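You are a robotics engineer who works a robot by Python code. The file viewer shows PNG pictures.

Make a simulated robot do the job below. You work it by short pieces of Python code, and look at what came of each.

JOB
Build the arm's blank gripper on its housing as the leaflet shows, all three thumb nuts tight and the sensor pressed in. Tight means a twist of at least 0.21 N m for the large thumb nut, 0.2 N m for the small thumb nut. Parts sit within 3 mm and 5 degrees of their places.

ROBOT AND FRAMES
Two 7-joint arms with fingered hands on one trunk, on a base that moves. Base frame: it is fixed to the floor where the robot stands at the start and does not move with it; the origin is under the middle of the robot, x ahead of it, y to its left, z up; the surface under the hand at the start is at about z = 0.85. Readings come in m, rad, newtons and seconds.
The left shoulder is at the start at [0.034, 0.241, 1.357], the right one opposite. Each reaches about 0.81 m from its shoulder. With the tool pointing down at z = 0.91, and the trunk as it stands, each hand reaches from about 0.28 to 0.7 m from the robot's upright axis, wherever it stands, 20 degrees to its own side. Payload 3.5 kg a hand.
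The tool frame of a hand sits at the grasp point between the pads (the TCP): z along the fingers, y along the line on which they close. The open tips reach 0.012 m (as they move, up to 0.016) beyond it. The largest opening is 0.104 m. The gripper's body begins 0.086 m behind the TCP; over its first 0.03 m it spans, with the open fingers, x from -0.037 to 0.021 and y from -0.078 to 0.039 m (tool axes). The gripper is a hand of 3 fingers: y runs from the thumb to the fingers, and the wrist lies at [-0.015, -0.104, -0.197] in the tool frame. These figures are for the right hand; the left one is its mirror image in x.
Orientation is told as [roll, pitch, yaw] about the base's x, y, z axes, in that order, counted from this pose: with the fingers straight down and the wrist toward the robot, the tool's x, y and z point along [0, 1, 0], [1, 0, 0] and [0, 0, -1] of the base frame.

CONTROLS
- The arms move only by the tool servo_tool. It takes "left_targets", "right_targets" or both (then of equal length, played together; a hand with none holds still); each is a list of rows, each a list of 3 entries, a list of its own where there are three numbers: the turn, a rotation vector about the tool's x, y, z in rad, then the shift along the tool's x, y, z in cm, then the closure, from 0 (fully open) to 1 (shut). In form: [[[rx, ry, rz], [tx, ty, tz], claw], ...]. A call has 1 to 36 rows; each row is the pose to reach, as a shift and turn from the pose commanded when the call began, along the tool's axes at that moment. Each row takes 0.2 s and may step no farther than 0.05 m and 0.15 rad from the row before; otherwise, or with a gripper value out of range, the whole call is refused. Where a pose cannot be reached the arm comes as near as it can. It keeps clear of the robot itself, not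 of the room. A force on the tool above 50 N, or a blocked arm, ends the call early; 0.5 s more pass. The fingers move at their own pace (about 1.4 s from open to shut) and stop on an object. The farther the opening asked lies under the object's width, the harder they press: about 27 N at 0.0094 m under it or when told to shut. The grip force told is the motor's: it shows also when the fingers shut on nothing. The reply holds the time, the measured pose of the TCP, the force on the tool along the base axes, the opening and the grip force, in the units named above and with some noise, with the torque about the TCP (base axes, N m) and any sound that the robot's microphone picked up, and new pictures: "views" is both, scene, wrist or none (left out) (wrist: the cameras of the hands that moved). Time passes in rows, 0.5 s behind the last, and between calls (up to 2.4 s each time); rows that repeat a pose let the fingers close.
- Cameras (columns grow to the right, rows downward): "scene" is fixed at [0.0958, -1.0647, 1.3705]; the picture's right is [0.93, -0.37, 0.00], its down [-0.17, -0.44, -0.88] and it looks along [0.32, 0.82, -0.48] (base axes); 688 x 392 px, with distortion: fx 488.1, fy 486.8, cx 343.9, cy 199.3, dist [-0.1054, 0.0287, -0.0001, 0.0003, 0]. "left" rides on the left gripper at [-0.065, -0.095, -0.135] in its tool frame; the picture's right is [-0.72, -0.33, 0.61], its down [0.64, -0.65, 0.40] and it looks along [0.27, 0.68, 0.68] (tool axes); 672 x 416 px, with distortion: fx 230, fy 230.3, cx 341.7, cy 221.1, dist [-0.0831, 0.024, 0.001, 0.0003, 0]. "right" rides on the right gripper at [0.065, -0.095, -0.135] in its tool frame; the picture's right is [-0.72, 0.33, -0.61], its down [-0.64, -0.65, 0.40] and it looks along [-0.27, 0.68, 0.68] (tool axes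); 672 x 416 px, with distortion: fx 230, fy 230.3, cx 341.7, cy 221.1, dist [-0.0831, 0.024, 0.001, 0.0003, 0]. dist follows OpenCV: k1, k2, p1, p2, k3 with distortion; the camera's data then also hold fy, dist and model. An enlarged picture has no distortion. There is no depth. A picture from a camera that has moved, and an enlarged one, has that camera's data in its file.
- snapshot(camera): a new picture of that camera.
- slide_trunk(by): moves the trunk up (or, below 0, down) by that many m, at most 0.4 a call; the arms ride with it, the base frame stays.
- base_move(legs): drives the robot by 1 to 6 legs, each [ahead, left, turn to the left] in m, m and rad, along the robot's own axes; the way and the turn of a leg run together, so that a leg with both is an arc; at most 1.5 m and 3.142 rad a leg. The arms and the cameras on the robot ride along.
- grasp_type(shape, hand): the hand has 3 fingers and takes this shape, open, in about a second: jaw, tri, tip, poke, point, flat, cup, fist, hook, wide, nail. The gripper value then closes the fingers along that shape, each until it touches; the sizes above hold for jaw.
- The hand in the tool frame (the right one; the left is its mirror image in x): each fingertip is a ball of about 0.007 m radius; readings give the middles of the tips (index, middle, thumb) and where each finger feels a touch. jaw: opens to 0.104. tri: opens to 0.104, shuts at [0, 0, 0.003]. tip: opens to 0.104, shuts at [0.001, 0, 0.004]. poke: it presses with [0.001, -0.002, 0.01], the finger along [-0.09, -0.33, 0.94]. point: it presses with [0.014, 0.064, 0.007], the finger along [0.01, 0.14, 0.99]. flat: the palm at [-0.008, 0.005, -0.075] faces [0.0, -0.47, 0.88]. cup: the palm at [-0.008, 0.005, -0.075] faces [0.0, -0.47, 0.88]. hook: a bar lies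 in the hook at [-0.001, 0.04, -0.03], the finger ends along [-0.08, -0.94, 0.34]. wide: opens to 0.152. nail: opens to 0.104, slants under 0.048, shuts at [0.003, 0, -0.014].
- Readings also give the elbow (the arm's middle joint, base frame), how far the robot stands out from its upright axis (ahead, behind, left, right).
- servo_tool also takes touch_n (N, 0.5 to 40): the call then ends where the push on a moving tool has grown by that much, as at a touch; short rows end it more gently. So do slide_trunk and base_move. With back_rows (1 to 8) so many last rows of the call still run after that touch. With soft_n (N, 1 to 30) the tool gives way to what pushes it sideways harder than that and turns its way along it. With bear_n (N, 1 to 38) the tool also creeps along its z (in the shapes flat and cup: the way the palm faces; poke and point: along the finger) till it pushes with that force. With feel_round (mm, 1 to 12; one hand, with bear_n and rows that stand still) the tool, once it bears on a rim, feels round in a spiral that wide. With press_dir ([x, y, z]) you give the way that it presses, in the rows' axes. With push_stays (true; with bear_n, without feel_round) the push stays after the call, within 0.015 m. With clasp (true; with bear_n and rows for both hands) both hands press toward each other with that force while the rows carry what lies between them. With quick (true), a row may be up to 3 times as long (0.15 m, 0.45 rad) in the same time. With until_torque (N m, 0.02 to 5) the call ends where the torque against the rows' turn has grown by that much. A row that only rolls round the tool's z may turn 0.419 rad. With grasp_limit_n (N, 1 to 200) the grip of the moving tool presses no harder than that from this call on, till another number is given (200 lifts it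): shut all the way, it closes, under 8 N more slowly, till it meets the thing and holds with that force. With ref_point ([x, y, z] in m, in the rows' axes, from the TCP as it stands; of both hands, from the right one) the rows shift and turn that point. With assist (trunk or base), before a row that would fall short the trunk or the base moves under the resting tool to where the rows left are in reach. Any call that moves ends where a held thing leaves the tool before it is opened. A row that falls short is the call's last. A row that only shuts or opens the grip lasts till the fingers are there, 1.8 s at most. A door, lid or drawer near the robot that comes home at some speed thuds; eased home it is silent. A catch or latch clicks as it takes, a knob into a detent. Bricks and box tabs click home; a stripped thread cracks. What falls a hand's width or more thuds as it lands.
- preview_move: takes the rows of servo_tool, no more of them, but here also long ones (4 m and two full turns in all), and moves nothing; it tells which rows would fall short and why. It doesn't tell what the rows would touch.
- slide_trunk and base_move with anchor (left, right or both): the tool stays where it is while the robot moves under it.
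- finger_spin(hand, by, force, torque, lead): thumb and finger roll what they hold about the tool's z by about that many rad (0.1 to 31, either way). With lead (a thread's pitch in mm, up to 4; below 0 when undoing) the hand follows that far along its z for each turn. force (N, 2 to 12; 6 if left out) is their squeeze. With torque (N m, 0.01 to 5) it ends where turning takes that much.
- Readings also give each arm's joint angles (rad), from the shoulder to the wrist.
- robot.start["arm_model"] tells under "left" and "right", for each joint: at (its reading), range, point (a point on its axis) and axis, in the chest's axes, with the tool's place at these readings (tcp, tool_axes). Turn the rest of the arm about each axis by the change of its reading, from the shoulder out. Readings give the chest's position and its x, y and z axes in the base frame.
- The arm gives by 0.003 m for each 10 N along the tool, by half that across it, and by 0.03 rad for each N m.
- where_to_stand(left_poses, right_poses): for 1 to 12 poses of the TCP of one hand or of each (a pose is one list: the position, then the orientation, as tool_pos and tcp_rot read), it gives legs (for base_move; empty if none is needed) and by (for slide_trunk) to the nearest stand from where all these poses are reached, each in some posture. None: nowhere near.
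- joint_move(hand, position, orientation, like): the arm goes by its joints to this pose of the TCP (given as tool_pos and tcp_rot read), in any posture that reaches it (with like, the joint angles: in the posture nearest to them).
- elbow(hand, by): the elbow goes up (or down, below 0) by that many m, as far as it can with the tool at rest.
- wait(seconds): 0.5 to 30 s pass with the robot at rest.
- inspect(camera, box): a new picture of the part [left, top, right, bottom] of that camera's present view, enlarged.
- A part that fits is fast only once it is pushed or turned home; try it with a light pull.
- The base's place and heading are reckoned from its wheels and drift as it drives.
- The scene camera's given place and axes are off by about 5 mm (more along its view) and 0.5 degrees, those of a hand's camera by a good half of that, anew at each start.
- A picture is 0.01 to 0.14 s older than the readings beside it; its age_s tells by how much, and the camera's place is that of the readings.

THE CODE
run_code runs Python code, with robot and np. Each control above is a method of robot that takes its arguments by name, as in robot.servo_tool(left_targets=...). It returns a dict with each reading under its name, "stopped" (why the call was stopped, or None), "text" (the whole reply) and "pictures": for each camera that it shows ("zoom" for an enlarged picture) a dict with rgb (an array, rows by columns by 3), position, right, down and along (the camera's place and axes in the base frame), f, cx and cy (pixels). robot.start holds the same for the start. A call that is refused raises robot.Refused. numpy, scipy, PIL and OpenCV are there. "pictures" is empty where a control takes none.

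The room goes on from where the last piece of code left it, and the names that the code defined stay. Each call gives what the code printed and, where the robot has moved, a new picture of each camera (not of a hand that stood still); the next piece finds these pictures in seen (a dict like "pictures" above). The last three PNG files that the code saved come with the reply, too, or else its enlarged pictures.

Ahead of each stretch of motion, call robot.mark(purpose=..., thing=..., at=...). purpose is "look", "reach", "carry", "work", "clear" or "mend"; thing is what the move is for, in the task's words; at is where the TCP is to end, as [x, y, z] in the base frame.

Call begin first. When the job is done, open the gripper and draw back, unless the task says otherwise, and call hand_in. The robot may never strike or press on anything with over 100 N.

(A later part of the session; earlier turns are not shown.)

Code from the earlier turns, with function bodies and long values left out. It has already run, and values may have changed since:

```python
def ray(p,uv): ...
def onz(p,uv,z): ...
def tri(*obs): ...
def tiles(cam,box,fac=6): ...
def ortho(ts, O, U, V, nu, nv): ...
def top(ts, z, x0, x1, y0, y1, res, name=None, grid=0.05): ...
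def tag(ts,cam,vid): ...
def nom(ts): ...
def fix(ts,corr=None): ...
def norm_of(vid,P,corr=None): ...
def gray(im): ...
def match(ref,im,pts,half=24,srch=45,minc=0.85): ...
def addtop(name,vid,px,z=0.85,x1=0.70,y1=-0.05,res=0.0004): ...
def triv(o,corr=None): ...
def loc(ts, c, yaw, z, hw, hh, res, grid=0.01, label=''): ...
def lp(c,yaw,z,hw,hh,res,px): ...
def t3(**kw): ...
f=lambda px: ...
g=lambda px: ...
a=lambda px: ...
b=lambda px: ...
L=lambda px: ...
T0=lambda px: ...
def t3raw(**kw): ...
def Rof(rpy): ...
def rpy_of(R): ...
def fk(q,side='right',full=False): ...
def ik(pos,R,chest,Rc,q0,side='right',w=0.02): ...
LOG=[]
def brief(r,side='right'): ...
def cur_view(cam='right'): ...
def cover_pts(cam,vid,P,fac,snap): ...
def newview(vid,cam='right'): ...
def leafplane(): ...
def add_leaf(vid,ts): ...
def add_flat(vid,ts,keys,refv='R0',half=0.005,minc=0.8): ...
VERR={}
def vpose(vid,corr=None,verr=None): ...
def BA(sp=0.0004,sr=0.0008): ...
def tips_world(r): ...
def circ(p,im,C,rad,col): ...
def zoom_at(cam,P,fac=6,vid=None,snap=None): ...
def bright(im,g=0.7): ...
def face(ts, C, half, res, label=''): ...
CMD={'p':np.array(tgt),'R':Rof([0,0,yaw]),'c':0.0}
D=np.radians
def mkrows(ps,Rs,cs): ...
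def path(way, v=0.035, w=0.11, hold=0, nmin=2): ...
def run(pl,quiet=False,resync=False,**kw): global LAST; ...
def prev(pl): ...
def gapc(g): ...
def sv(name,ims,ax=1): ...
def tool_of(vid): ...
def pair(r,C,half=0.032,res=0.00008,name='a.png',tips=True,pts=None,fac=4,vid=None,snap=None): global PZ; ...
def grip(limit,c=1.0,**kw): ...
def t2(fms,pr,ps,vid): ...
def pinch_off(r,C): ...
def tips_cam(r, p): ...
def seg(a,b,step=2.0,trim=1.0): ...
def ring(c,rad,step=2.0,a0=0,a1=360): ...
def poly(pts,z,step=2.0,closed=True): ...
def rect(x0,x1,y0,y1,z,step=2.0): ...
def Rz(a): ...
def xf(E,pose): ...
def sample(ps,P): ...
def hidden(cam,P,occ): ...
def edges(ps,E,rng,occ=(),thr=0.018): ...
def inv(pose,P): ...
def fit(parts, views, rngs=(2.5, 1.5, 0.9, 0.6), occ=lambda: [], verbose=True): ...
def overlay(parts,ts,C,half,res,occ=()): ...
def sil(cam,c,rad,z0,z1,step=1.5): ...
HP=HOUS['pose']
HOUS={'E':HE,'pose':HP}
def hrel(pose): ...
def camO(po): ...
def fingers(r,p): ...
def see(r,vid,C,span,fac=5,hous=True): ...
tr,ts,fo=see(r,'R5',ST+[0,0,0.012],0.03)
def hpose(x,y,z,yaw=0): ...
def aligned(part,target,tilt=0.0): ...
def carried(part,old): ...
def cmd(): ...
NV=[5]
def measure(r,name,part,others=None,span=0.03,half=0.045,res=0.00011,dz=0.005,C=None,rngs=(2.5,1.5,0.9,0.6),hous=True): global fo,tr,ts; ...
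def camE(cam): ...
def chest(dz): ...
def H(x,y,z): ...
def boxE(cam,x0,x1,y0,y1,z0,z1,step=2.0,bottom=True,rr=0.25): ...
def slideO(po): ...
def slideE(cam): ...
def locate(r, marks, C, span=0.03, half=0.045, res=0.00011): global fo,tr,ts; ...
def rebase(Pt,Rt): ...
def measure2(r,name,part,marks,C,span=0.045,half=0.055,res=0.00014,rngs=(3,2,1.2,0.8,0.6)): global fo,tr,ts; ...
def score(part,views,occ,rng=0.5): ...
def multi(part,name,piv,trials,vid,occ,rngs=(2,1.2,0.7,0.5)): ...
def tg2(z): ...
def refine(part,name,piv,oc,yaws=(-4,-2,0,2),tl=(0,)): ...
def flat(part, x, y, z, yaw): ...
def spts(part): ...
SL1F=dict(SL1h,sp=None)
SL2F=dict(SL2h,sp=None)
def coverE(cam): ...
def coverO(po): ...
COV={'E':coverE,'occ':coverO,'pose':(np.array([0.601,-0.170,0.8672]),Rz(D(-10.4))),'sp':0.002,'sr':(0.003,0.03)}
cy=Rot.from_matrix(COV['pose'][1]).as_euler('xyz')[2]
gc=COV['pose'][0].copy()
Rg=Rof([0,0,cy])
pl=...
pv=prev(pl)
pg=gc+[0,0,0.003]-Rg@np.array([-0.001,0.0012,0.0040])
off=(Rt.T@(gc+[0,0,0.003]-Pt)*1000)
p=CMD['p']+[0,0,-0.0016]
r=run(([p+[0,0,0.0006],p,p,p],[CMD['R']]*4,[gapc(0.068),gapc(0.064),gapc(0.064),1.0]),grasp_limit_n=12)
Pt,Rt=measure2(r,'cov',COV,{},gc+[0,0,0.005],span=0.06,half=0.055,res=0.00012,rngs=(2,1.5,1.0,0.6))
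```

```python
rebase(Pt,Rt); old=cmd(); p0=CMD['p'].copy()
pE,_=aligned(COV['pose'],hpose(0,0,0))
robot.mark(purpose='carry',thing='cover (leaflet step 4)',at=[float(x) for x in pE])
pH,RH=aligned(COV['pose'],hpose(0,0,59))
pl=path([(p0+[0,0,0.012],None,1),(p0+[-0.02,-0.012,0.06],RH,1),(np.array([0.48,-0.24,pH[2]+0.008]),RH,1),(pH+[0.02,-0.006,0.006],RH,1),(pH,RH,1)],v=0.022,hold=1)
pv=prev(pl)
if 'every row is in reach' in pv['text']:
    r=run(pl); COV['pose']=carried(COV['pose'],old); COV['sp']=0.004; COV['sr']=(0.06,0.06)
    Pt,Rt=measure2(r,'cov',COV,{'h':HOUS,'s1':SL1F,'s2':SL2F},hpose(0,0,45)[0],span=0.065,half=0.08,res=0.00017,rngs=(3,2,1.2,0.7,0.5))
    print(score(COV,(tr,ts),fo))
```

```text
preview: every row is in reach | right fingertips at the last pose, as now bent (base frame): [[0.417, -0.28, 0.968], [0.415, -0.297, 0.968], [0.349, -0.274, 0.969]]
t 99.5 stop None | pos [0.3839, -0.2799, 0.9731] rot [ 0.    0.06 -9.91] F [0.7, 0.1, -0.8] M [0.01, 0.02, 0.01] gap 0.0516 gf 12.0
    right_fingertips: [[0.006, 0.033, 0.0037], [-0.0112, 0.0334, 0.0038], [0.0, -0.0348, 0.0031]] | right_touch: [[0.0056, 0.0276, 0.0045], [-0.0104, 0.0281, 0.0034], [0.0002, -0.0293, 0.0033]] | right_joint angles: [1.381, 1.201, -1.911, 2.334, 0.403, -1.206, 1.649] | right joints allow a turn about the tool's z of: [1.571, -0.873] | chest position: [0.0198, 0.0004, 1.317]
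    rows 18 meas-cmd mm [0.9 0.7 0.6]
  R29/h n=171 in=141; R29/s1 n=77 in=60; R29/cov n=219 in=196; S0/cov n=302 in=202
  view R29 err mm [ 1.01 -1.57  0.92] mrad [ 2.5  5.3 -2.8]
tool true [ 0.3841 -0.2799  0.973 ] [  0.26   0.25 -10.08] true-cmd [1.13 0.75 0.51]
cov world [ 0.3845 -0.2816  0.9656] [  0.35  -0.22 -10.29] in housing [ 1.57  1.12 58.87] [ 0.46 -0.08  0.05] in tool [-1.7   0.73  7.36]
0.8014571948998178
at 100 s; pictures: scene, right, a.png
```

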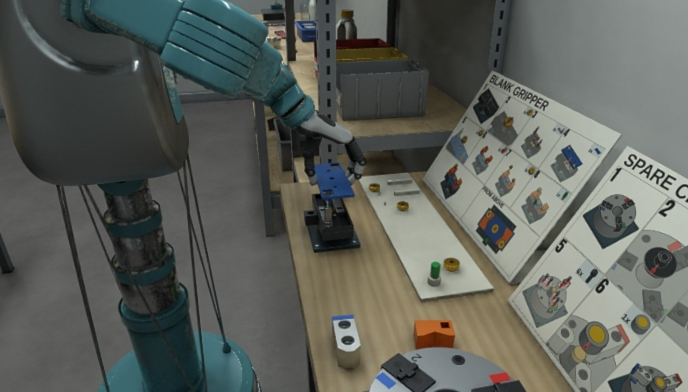

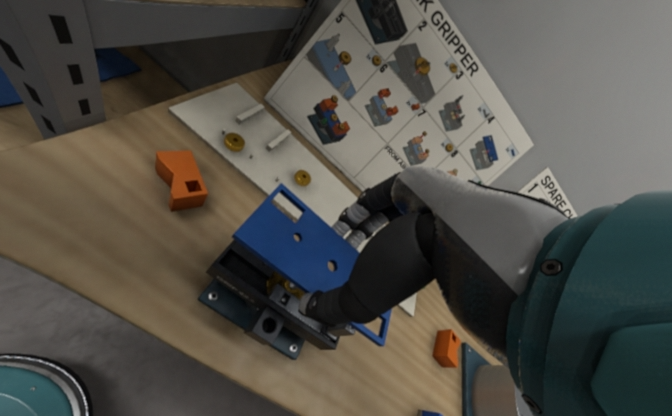

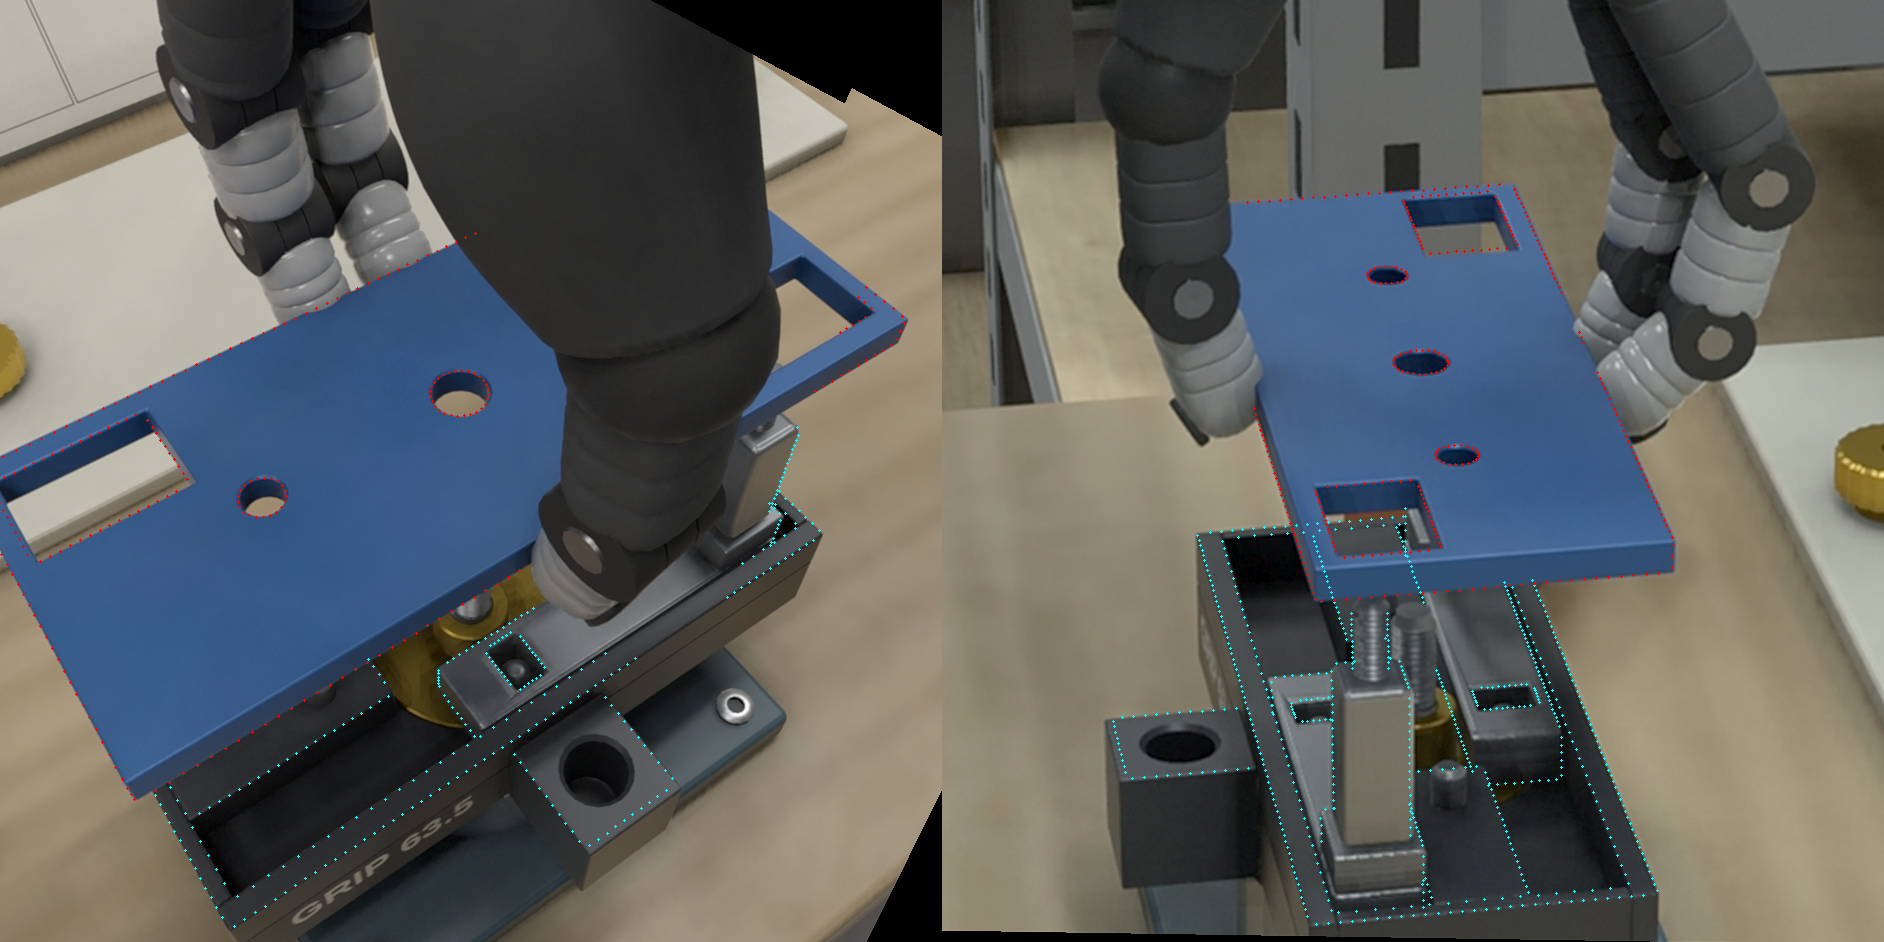

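```python
HE=np.vstack([rect(-28.75,28.75,-69.9,69.9,0),rect(-24.6,24.6,-67,67,0,3),poly([(7.9,67),(7.9,23.8),(-7.9,23.8),(-7.9,67)],0,closed=False),poly([(7.9,-67),(7.9,-23.8),(-7.9,-23.8),(-7.9,-67)],0,closed=False),
  seg((-28.75,10.7,-4.4),(-53,10.7,-4.4)),seg((-28.75,-10.7,-4.4),(-53,-10.7,-4.4))]); HOUS['E']=HE
rebase(Pt,Rt); old=cmd()
p,R=aligned(COV['pose'],hpose(0,0,20.8))
r=run(path([(p+[0,0,0.033],R,1),(p+[0,0,0.012],R,1),(p,R,1)],v=0.005,hold=1),touch_n=3,quiet=True)
COV['pose']=carried(COV['pose'],old)
Pt,Rt=measure2(r,'cov',COV,{'h':HOUS,'s1':SL1F,'s2':SL2F},hpose(0,0,22)[0],span=0.065,half=0.075,res=0.00016,rngs=(2,1.2,0.7,0.5))
```

```text
t 101.9 stop None | pos [0.3811, -0.2806, 0.9348] rot [ 0.    0.06 -9.91] F [0.0, -0.4, -0.7] M [0.01, 0.0, -0.03] gap 0.0516 gf 12.3
    rows 11 meas-cmd mm [-1.3  0.2 -0.1]
  R30/h n=100 in=86; R30/s1 n=9 in=4; R30/s2 n=65 in=33; R30/cov n=129 in=88; S0/cov n=216 in=147
  view R30 err mm [-0.25 -1.62 -0.02] mrad [-1.8  1.1 -1.3]
tool true [ 0.381  -0.2809  0.9334] [-0.    0.17 -9.98] true-cmd [-1.47 -0.17 -1.52]
cov world [ 0.3816 -0.2827  0.9269] [  0.3   -0.17 -10.76] in housing [-1.18 -0.37 20.1 ] [ 0.41 -0.04 -0.42] in tool [-1.62  0.96  6.54]
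at 102 s; pictures: scene, right, a.png
```

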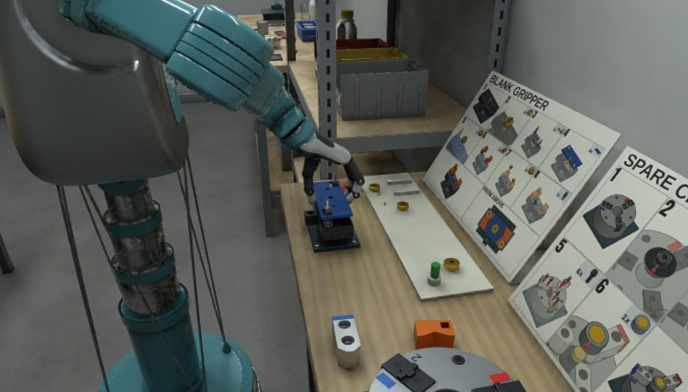

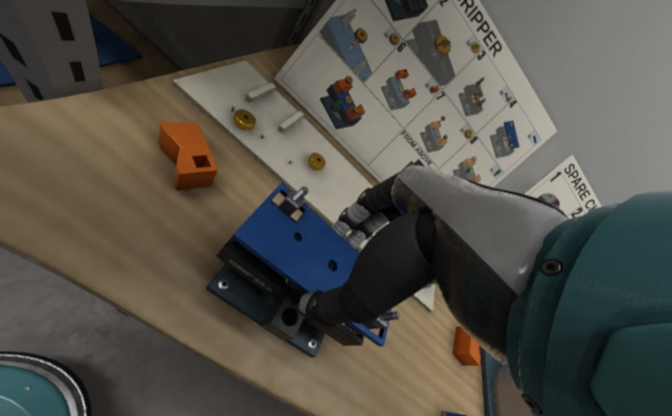

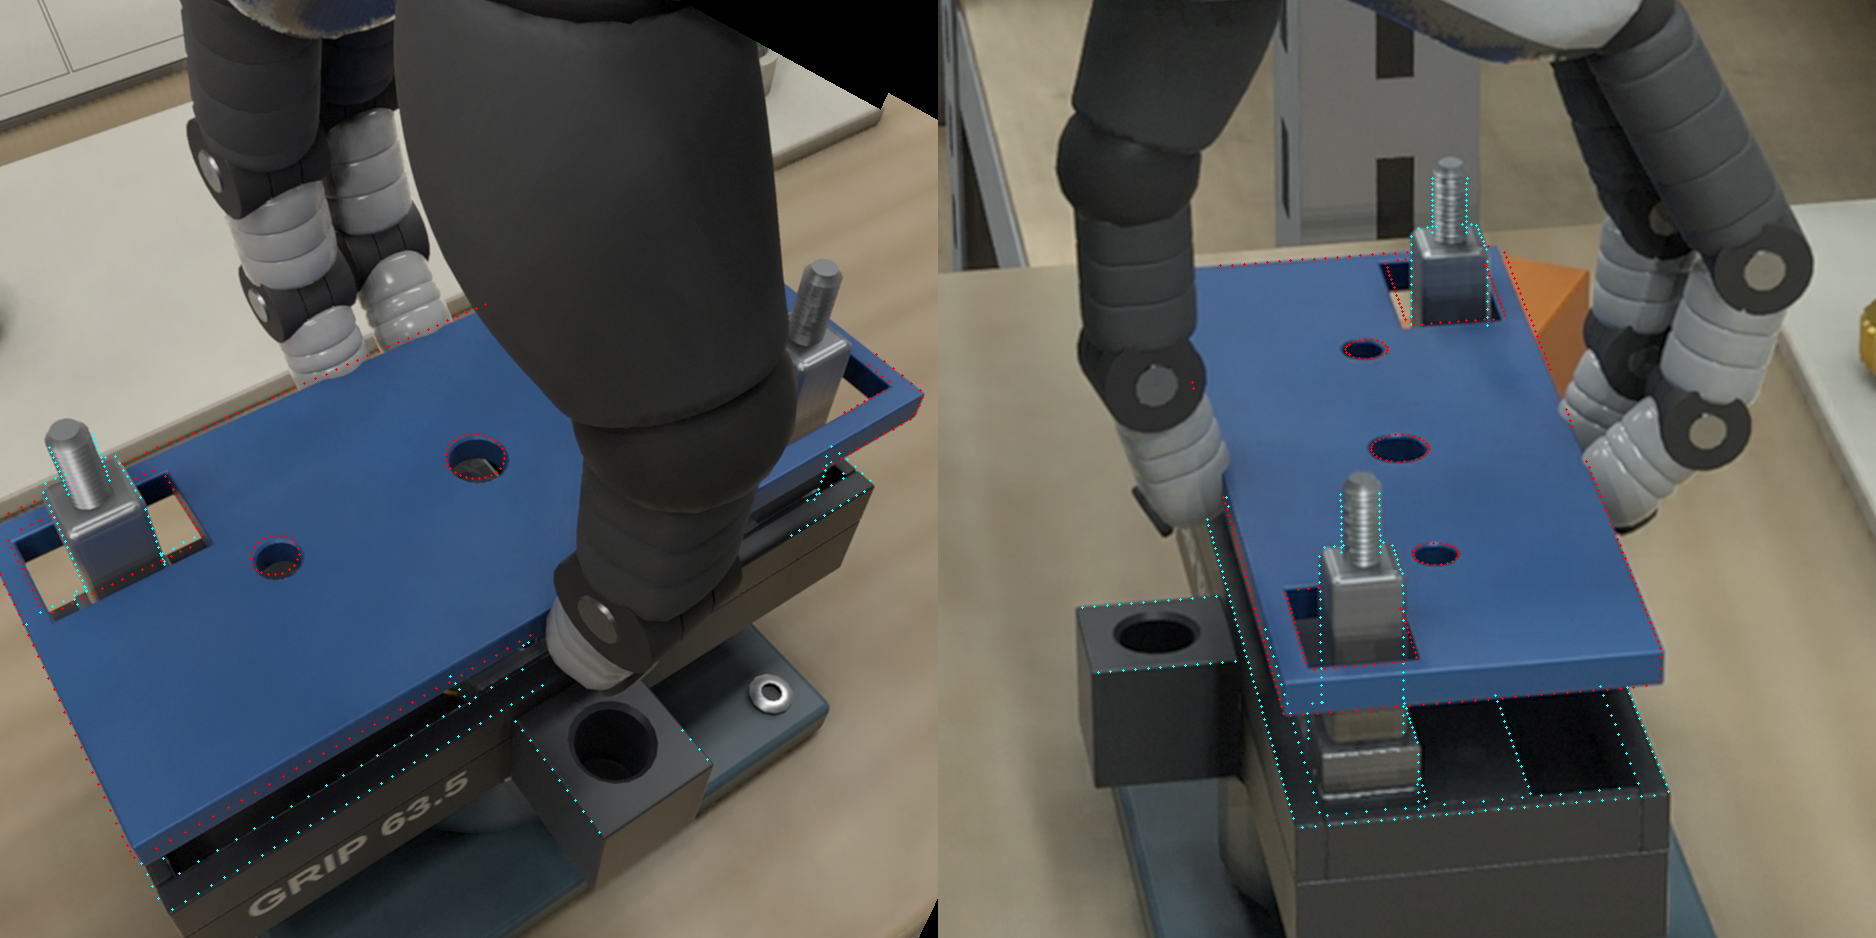

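```python
def total_score(parts,views):
    oc=list(fo)
    for pt in parts.values(): oc+=pt['occ'](pt['pose']) if 'occ' in pt else []
    n_=0;tot=0
    for ts_ in views:
        ps=fix(ts_)
        for pt in parts.values():
            E0=pt['E'](inv(pt['pose'],ps[0]['position'])) if callable(pt['E']) else pt['E']
            E,N,s,ok=edges(ps,xf(E0,pt['pose']),0.5,oc); n_+=(ok&(abs(s)<0.00025)).sum(); tot+=len(ok)
    return n_/max(tot,1)
def best_of(name,part,marks,shifts,yaws=(0,),rngs=(1.5,1.0,0.6),vshifts=((0,0,0),)):
    vid='R%d'%NV[0]; v0=VERR[vid].copy(); p0,R0=part['pose']; best=None
    for dv in vshifts:
      for dp in shifts:
        for yw in yaws:
            VERR[vid]=v0+np.r_[0,0,0,np.array(dv)/1000]; c=dict(part,pose=(p0+HP[1]@np.array(dp)/1000,Rz(D(yw))@R0))
            parts={k:dict(v,sp=None) for k,v in marks.items()}; parts[name]=c
            fit(parts,{vid:(tr,True),'S0':(ts,False)},occ=lambda:fo,rngs=rngs,verbose=False); sc=total_score(parts,(tr,ts))
            if best is None or sc>best[0]: best=(sc,c['pose'],VERR[vid].copy())
    part['pose']=best[1]; VERR[vid]=best[2]; Pt,Rt=tool_of(vid)
    print('score %.3f'%best[0],name,*hrel(part['pose']),'in tool',(Rt.T@(part['pose'][0]-Pt)*1000).round(2),'true-cmd',((Pt-CMD['p'])*1000).round(2)); return Pt,Rt
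MK={'h':HOUS,'s1':SL1F,'s2':SL2F}
Pt,Rt=best_of('cov',COV,MK,[(0,0,0),(-0.7,0,-0.5),(-0.5,0.8,-0.8)],yaws=(0.3,),vshifts=((0,0,0),(0.5,0.7,0.3)))
sv('a.png',[overlay(dict(MK,cov=COV),t,hpose(0,0,22)[0],0.075,0.00016,fo) for t in (tr,ts)])
```

```text
score 0.680 cov [-1.52 -0.47 20.14] [ 0.39 -0.01  0.04] in tool [-1.68  0.45  6.99] true-cmd [-1.31 -0.24 -1.03]
at 102 s; pictures: a.png
```

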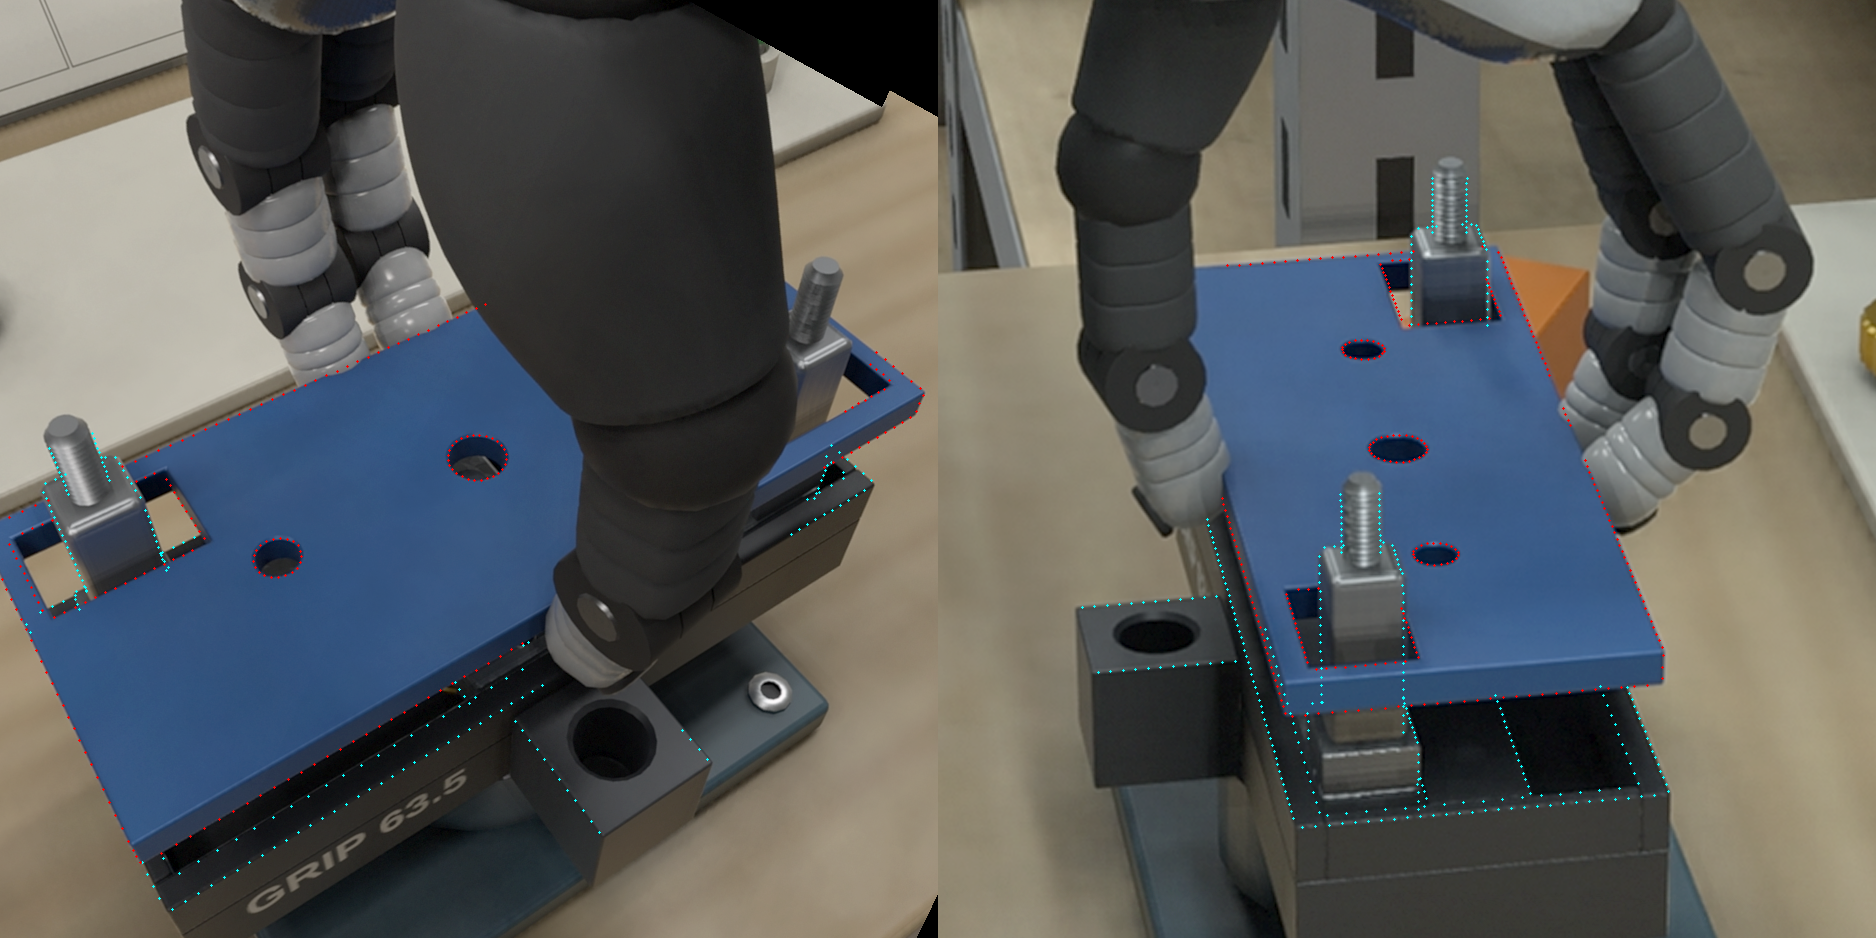

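```python
rebase(Pt,Rt); old=cmd()
p,R=aligned(COV['pose'],hpose(0,0,19.6))
r=run(path([(p,R,1),(p+[0,0,-0.003],R,1),(p+[0,0,-0.0095],R,1)],v=0.0015,hold=1),touch_n=3,quiet=True)
COV['pose']=carried(COV['pose'],old)
Pt,Rt=measure2(r,'cov',COV,MK,hpose(0,0,18)[0],span=0.065,half=0.075,res=0.00016,rngs=(2,1.2,0.7,0.5))
Pt,Rt=best_of('cov',COV,MK,[(0,0,0),(-0.7,0,-0.5),(0.7,0,0.5)])
sv('a.png',[overlay(dict(MK,cov=COV),t,hpose(0,0,18)[0],0.075,0.00016,fo) for t in (tr,ts)])
```

```text
t 104.3 stop None | pos [0.3846, -0.2812, 0.9245] rot [ 0.    0.06 -9.91] F [0.7, 1.2, -1.7] M [0.0, -0.02, 0.02] gap 0.0516 gf 11.8
    rows 11 meas-cmd mm [ 1.9 -0.4  0.6]
  R31/h n=96 in=87; R31/s1 n=3 in=1; R31/s2 n=82 in=54; R31/cov n=201 in=190; S0/cov n=277 in=186
  view R31 err mm [ 0.85 -2.18 -0.4 ] mrad [-0.3  0.8 -2.7]
tool true [ 0.3835 -0.2809  0.9237] [  0.08   0.09 -10.08] true-cmd [ 0.84 -0.06 -0.2 ]
cov world [ 0.3836 -0.2826  0.9167] [  0.33  -0.12 -10.31] in housing [0.72 0.09 9.98] [0.44 0.01 0.04] in tool [-1.69  0.35  6.91]
score 0.685 cov [0.7  0.08 9.97] [0.43 0.01 0.04] in tool [-1.69  0.36  6.94] true-cmd [ 0.81 -0.07 -0.18]
at 104 s; pictures: scene, right, a.png
```

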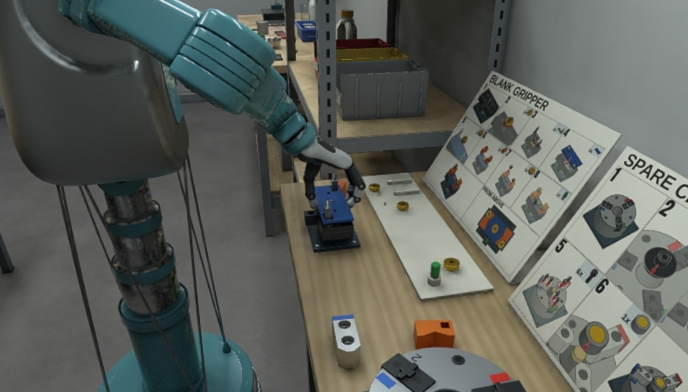

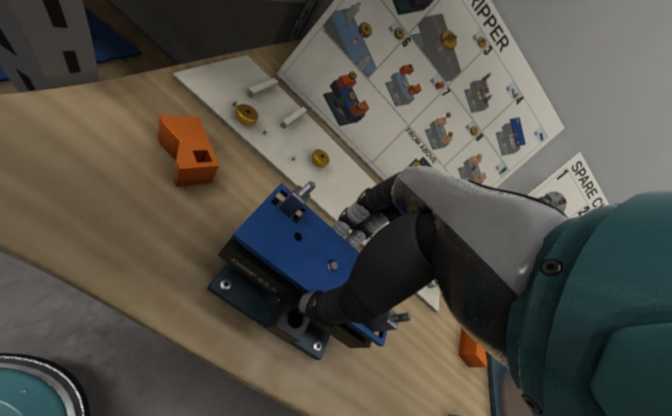

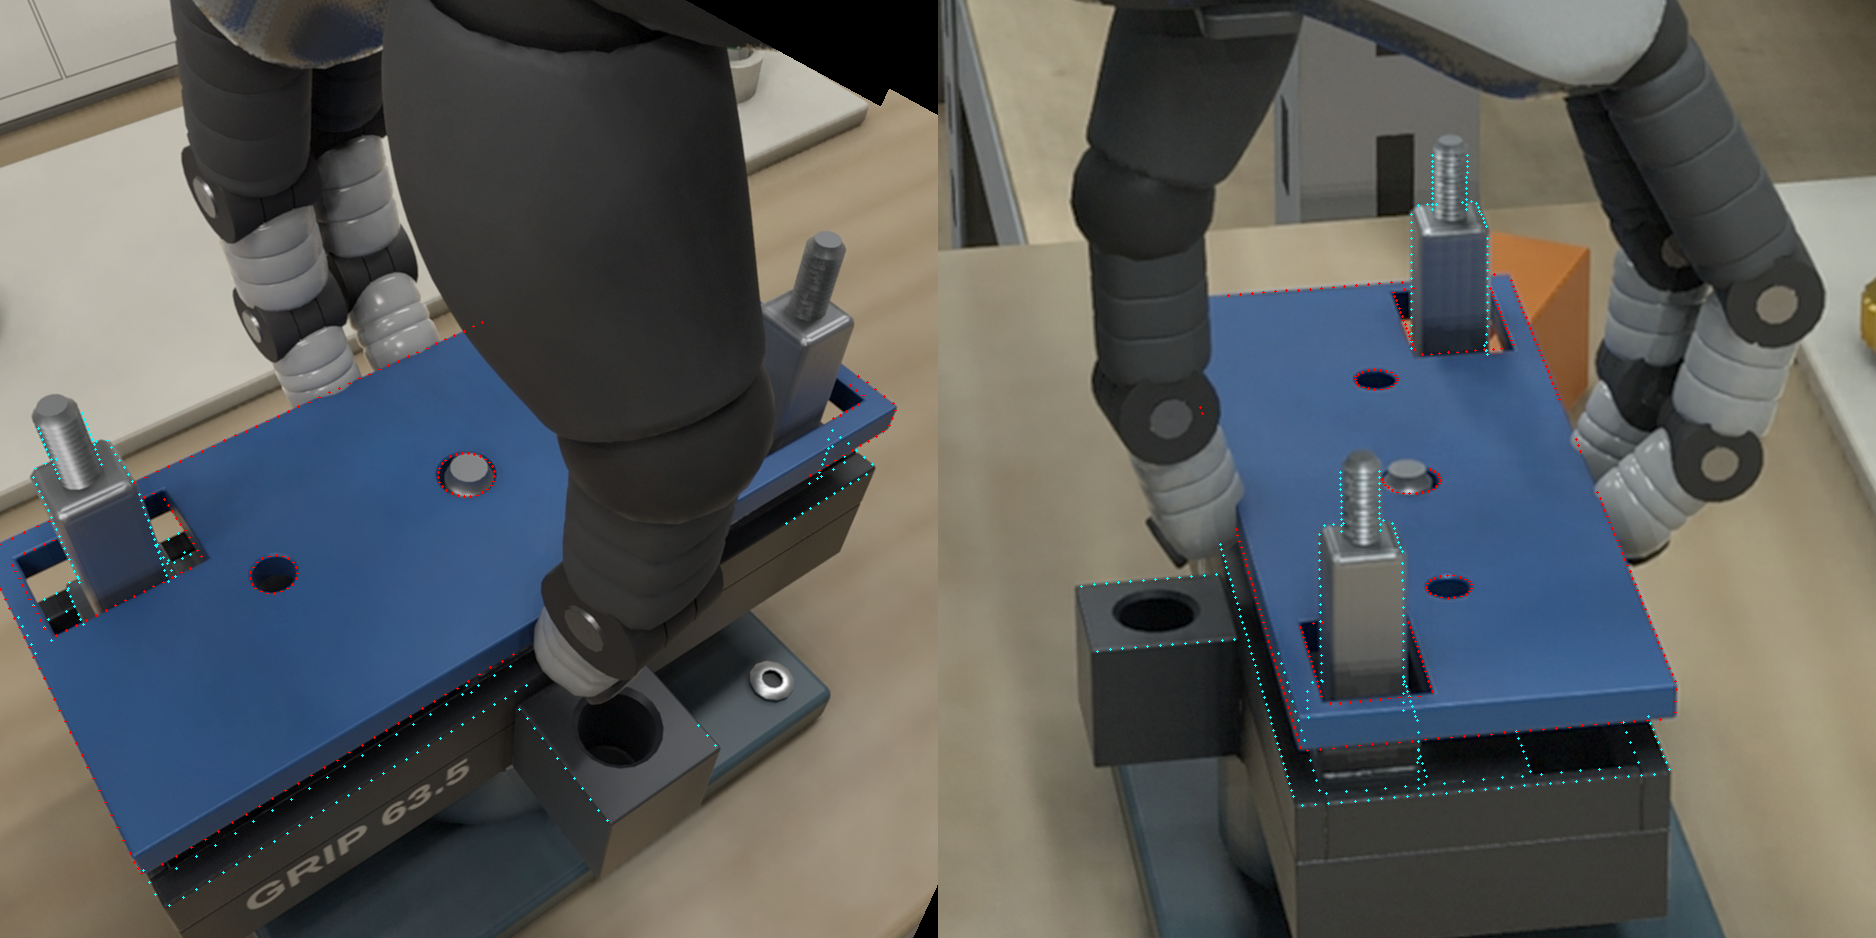

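```python
rebase(Pt,Rt); old=cmd()
p,R=aligned(COV['pose'],hpose(-0.15,0,9.2))
r=run(path([(p,R,1),(p+[0,0,-0.003],R,1),(p+[0,0,-0.0102],R,1)],v=0.0013),touch_n=3.5,quiet=True)
COV['pose']=hpose(0,0,10+(r['right_tool_pos'][2]-LOG[-2]['right_tool_pos'][2])*1000)
Pt,Rt=measure2(r,'cov',COV,MK,hpose(0,0,12)[0],span=0.065,half=0.075,res=0.00016,rngs=(2,1.2,0.7,0.5))
```

```text
t 106.2 stop stopped in row 7 (right hand): the force on the tool changed by as much as was asked; the commanded pose now lies on the row's line, as far along as the tool got | pos [0.3827, -0.2811, 0.9197] rot [ 0.    0.06 -9.91] F [0.2, 0.0, -0.2] M [0.03, 0.0, 0.0] gap 0.0522 gf 12.4
    rows 12 meas-cmd mm [ 0.1 -0.3  7. ]
  R32/h n=70 in=56; R32/s1 n=2 in=1; R32/s2 n=80 in=58; R32/cov n=132 in=106; S0/cov n=265 in=197
  view R32 err mm [-2.12 -0.38 -0.93] mrad [-0.5 -0.8 -1.5]
tool true [ 0.3796 -0.2806  0.9199] [ 1.000e-02  2.000e-02 -1.006e+01] true-cmd [-3.08  0.46  0.22]
cov world [ 0.3824 -0.2826  0.9129] [ -1.43   0.49 -11.1 ] in housing [-0.43 -0.08  6.11] [-1.32  0.62 -0.75] in tool [-1.41  3.09  7.05]
at 106 s; pictures: scene, right, a.png
```

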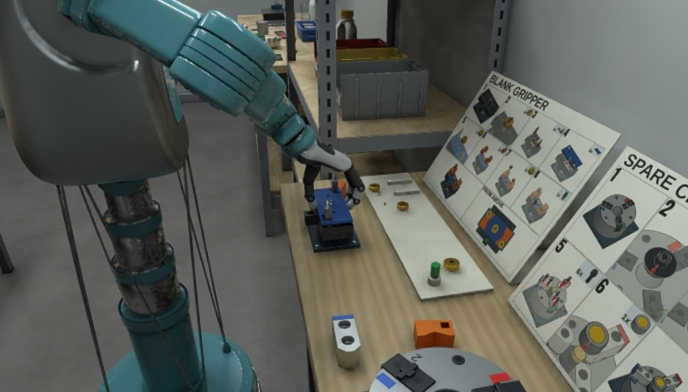

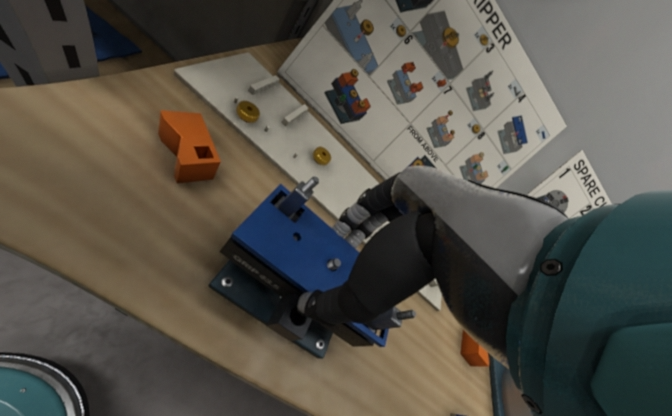

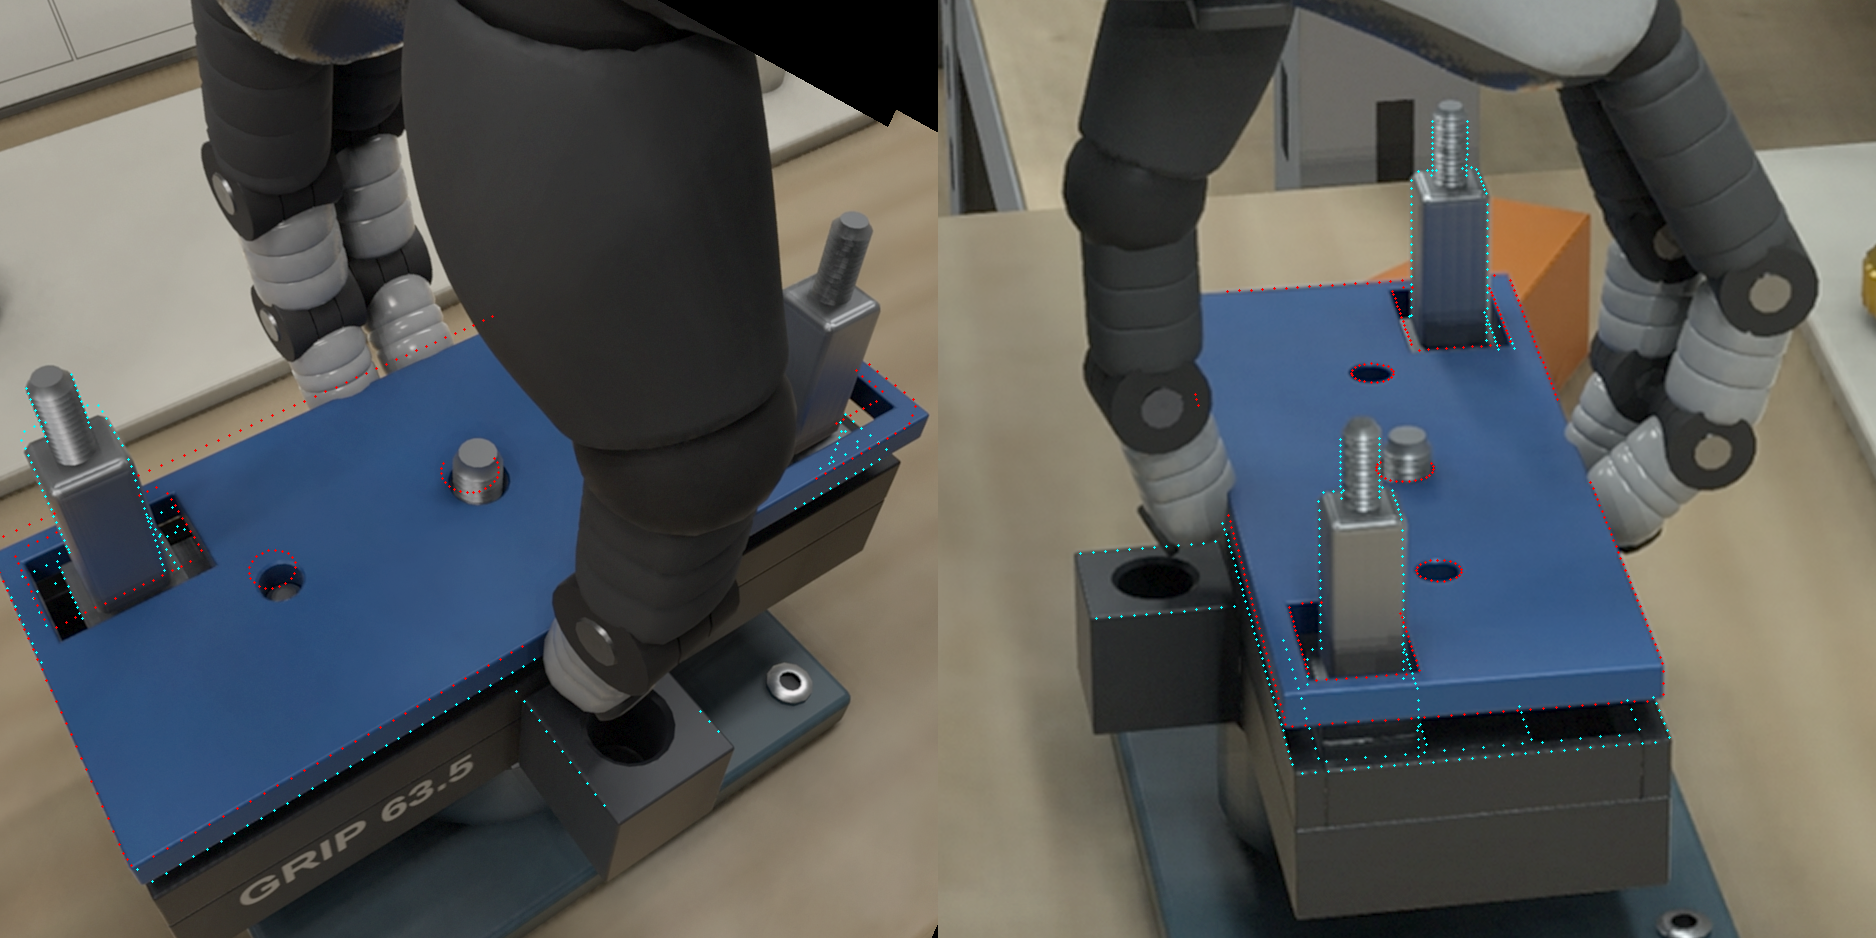

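```python
vid='R%d'%NV[0]; VERR[vid]=np.array([0,0.0008,-0.0025,0.0003,-0.001,-0.0003])
Pt,Rt=best_of('cov',COV,MK,[(0,0,0)],rngs=(2,1.2,0.7,0.5),vshifts=[(0,0,0),(1,0,0),(0,-1,0),(0,1,0),(-0.7,0,0),(0.5,0.5,0.7)])
sv('a.png',[overlay(dict(MK,cov=COV),t,hpose(0,0,12)[0],0.075,0.00016,fo) for t in (tr,ts)])
sv('b.png',[overlay({},t,hpose(-16,-54,10)[0],0.02,0.00005,fo) for t in (tr,ts)])
```

```text
score 0.686 cov [-0.62 -0.18  6.2 ] [-1.32  0.19 -0.68] in tool [-1.38  0.17  6.66] true-cmd [-0.41 -0.16 -0.07]
at 106 s; pictures: a.png, b.png
```

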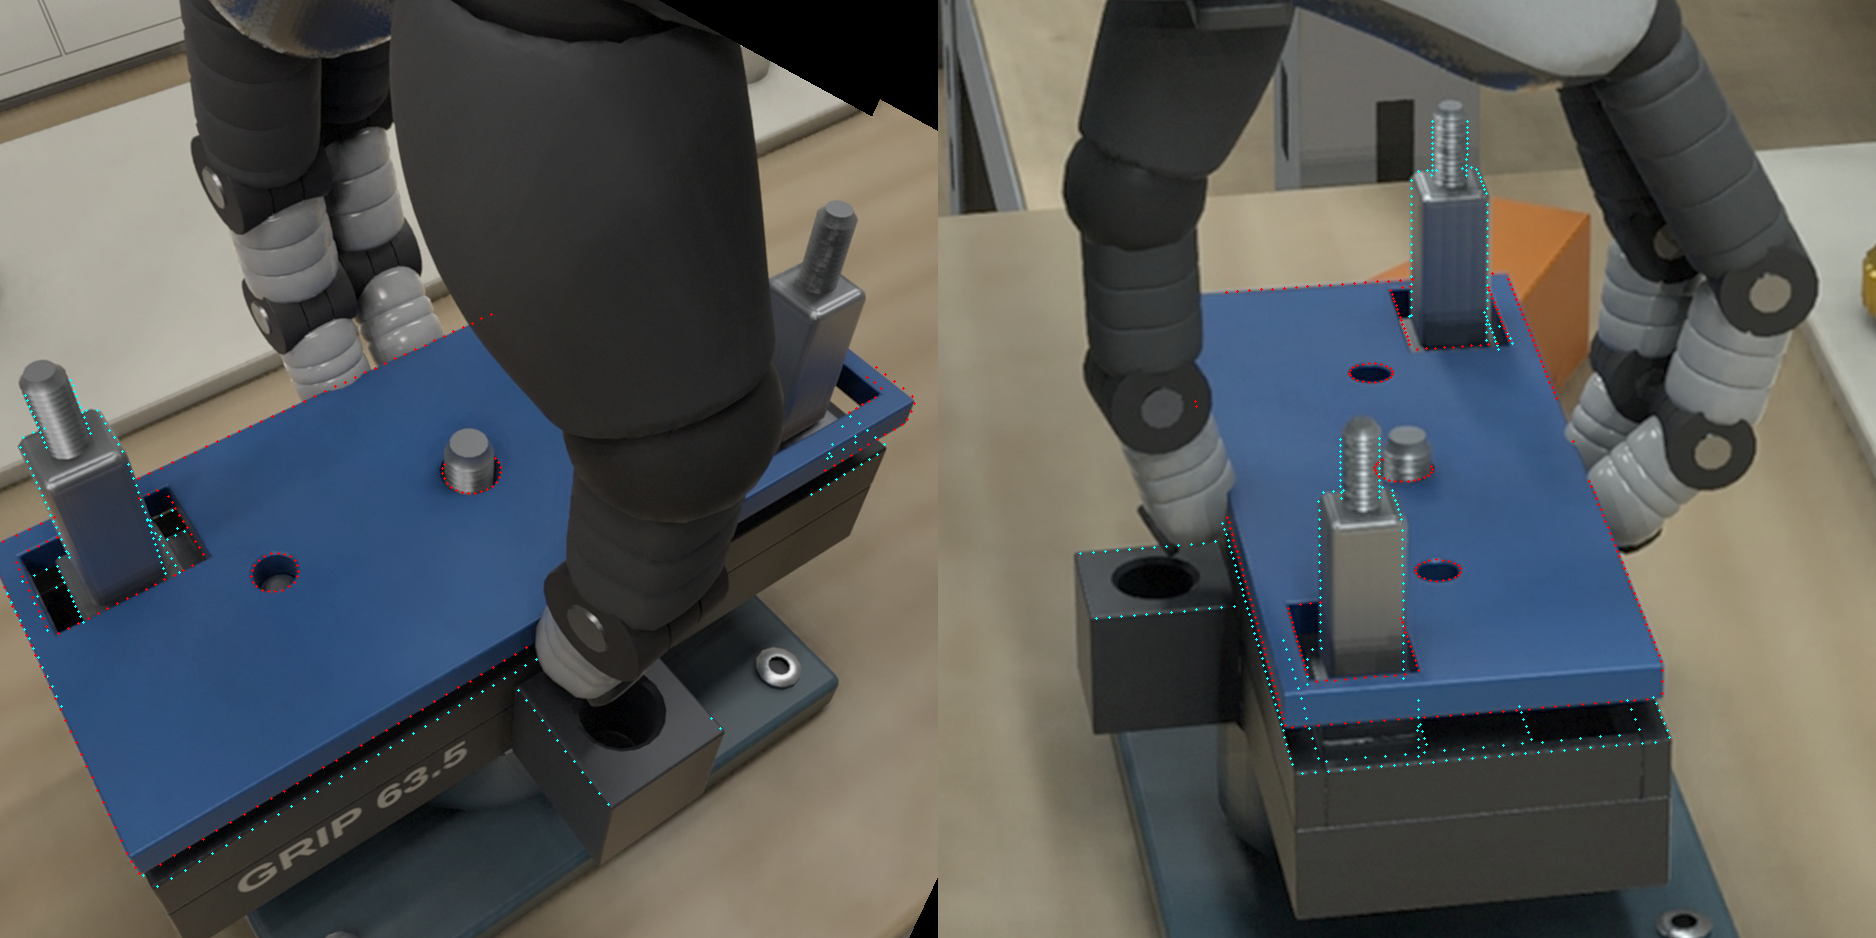

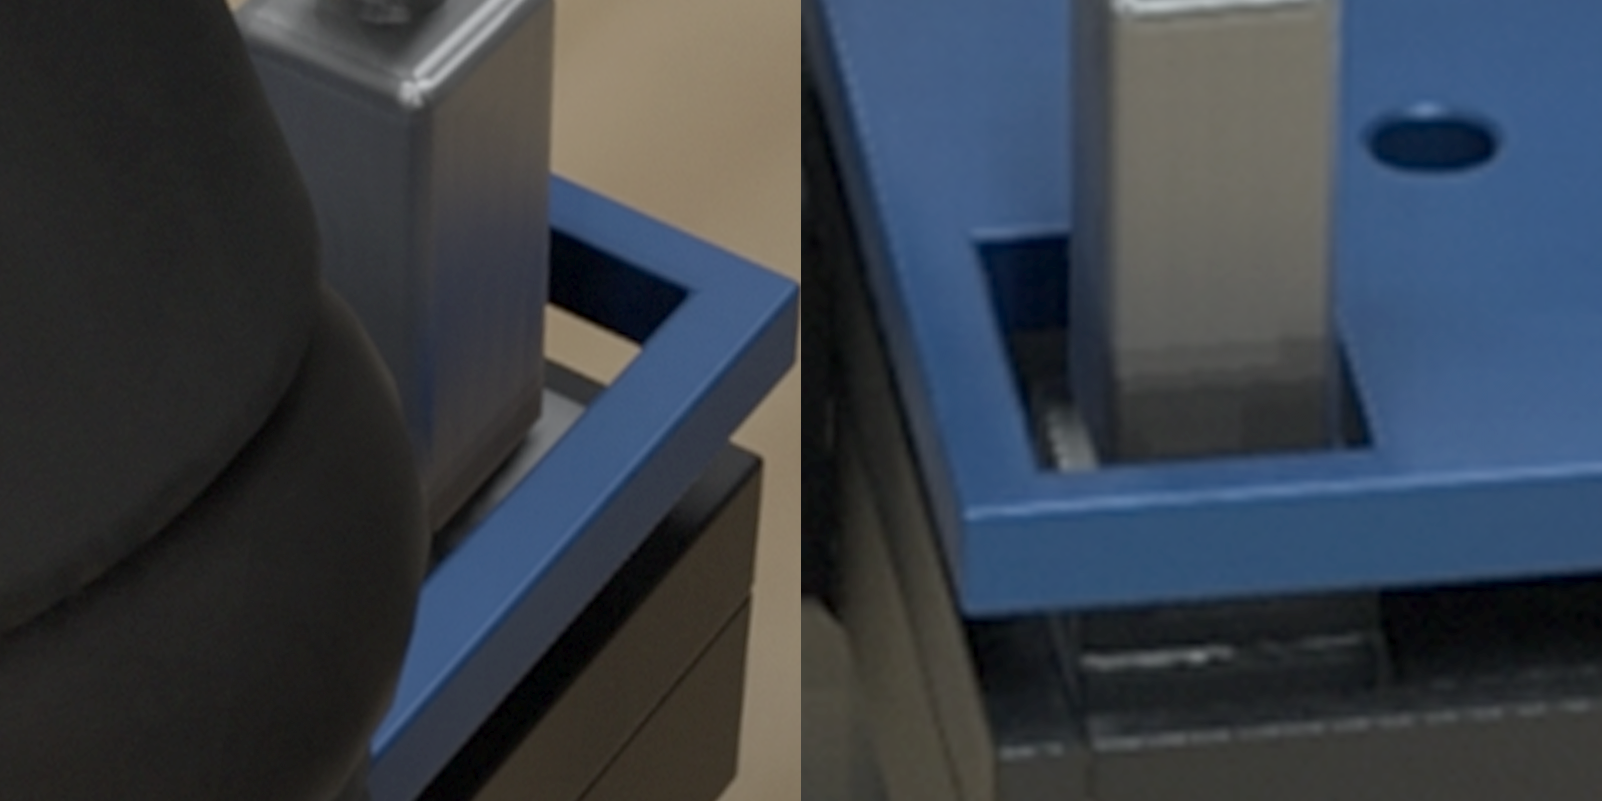

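```python
rebase(Pt,Rt); old=cmd()
p,R=aligned(COV['pose'],flat(COV,0.25,0,7.4,0.1))
r=run(path([(p,R,1),(p+[0,0,-0.001],R,1),(p+[0,0,-0.0085],R,1)],v=0.0011,w=0.01),touch_n=4,quiet=True)
COV['pose']=hpose(0,0,6.2+(r['right_tool_pos'][2]-LOG[-2]['right_tool_pos'][2])*1000)
def measure3(r,name,part,marks,C,span=0.065,half=0.075,res=0.00016,shifts=[(0,0,0)],yaws=(0,),rngs=(2,1.2,0.7,0.5)):
    global tr,ts,fo
    NV[0]+=1; vid='R%d'%NV[0]; tr,ts,fo=see(r,vid,np.array(C),span,hous='h' in marks)
    VERR[vid]=np.array([0,0,-0.002,0,-0.0006,-0.0004])
    out=best_of(name,part,marks,shifts,yaws,rngs=rngs,vshifts=[(0,0,0),(1,0,0),(0,-1.2,0),(-0.8,0.8,0)])
    sv('a.png',[overlay(dict(marks,**{name:part}),t,C,half,res,fo) for t in (tr,ts)]); return out
Pt,Rt=measure3(r,'cov',COV,MK,hpose(0,0,10)[0])
```

```text
t 108.8 stop None | pos [0.3838, -0.281, 0.9139] rot [ 0.    0.   -9.34] F [0.1, -0.2, 0.5] M [0.0, -0.01, 0.0] gap 0.0519 gf 12.2
    rows 12 meas-cmd mm [0.6 0.2 1.6]
score 0.722 cov [ 0.26 -0.09  0.01] [-0.01 -0.69  0.29] in tool [-1.73  0.36  6.95] true-cmd [-0.15  0.26  1.4 ]
at 109 s; pictures: scene, right, a.png
```

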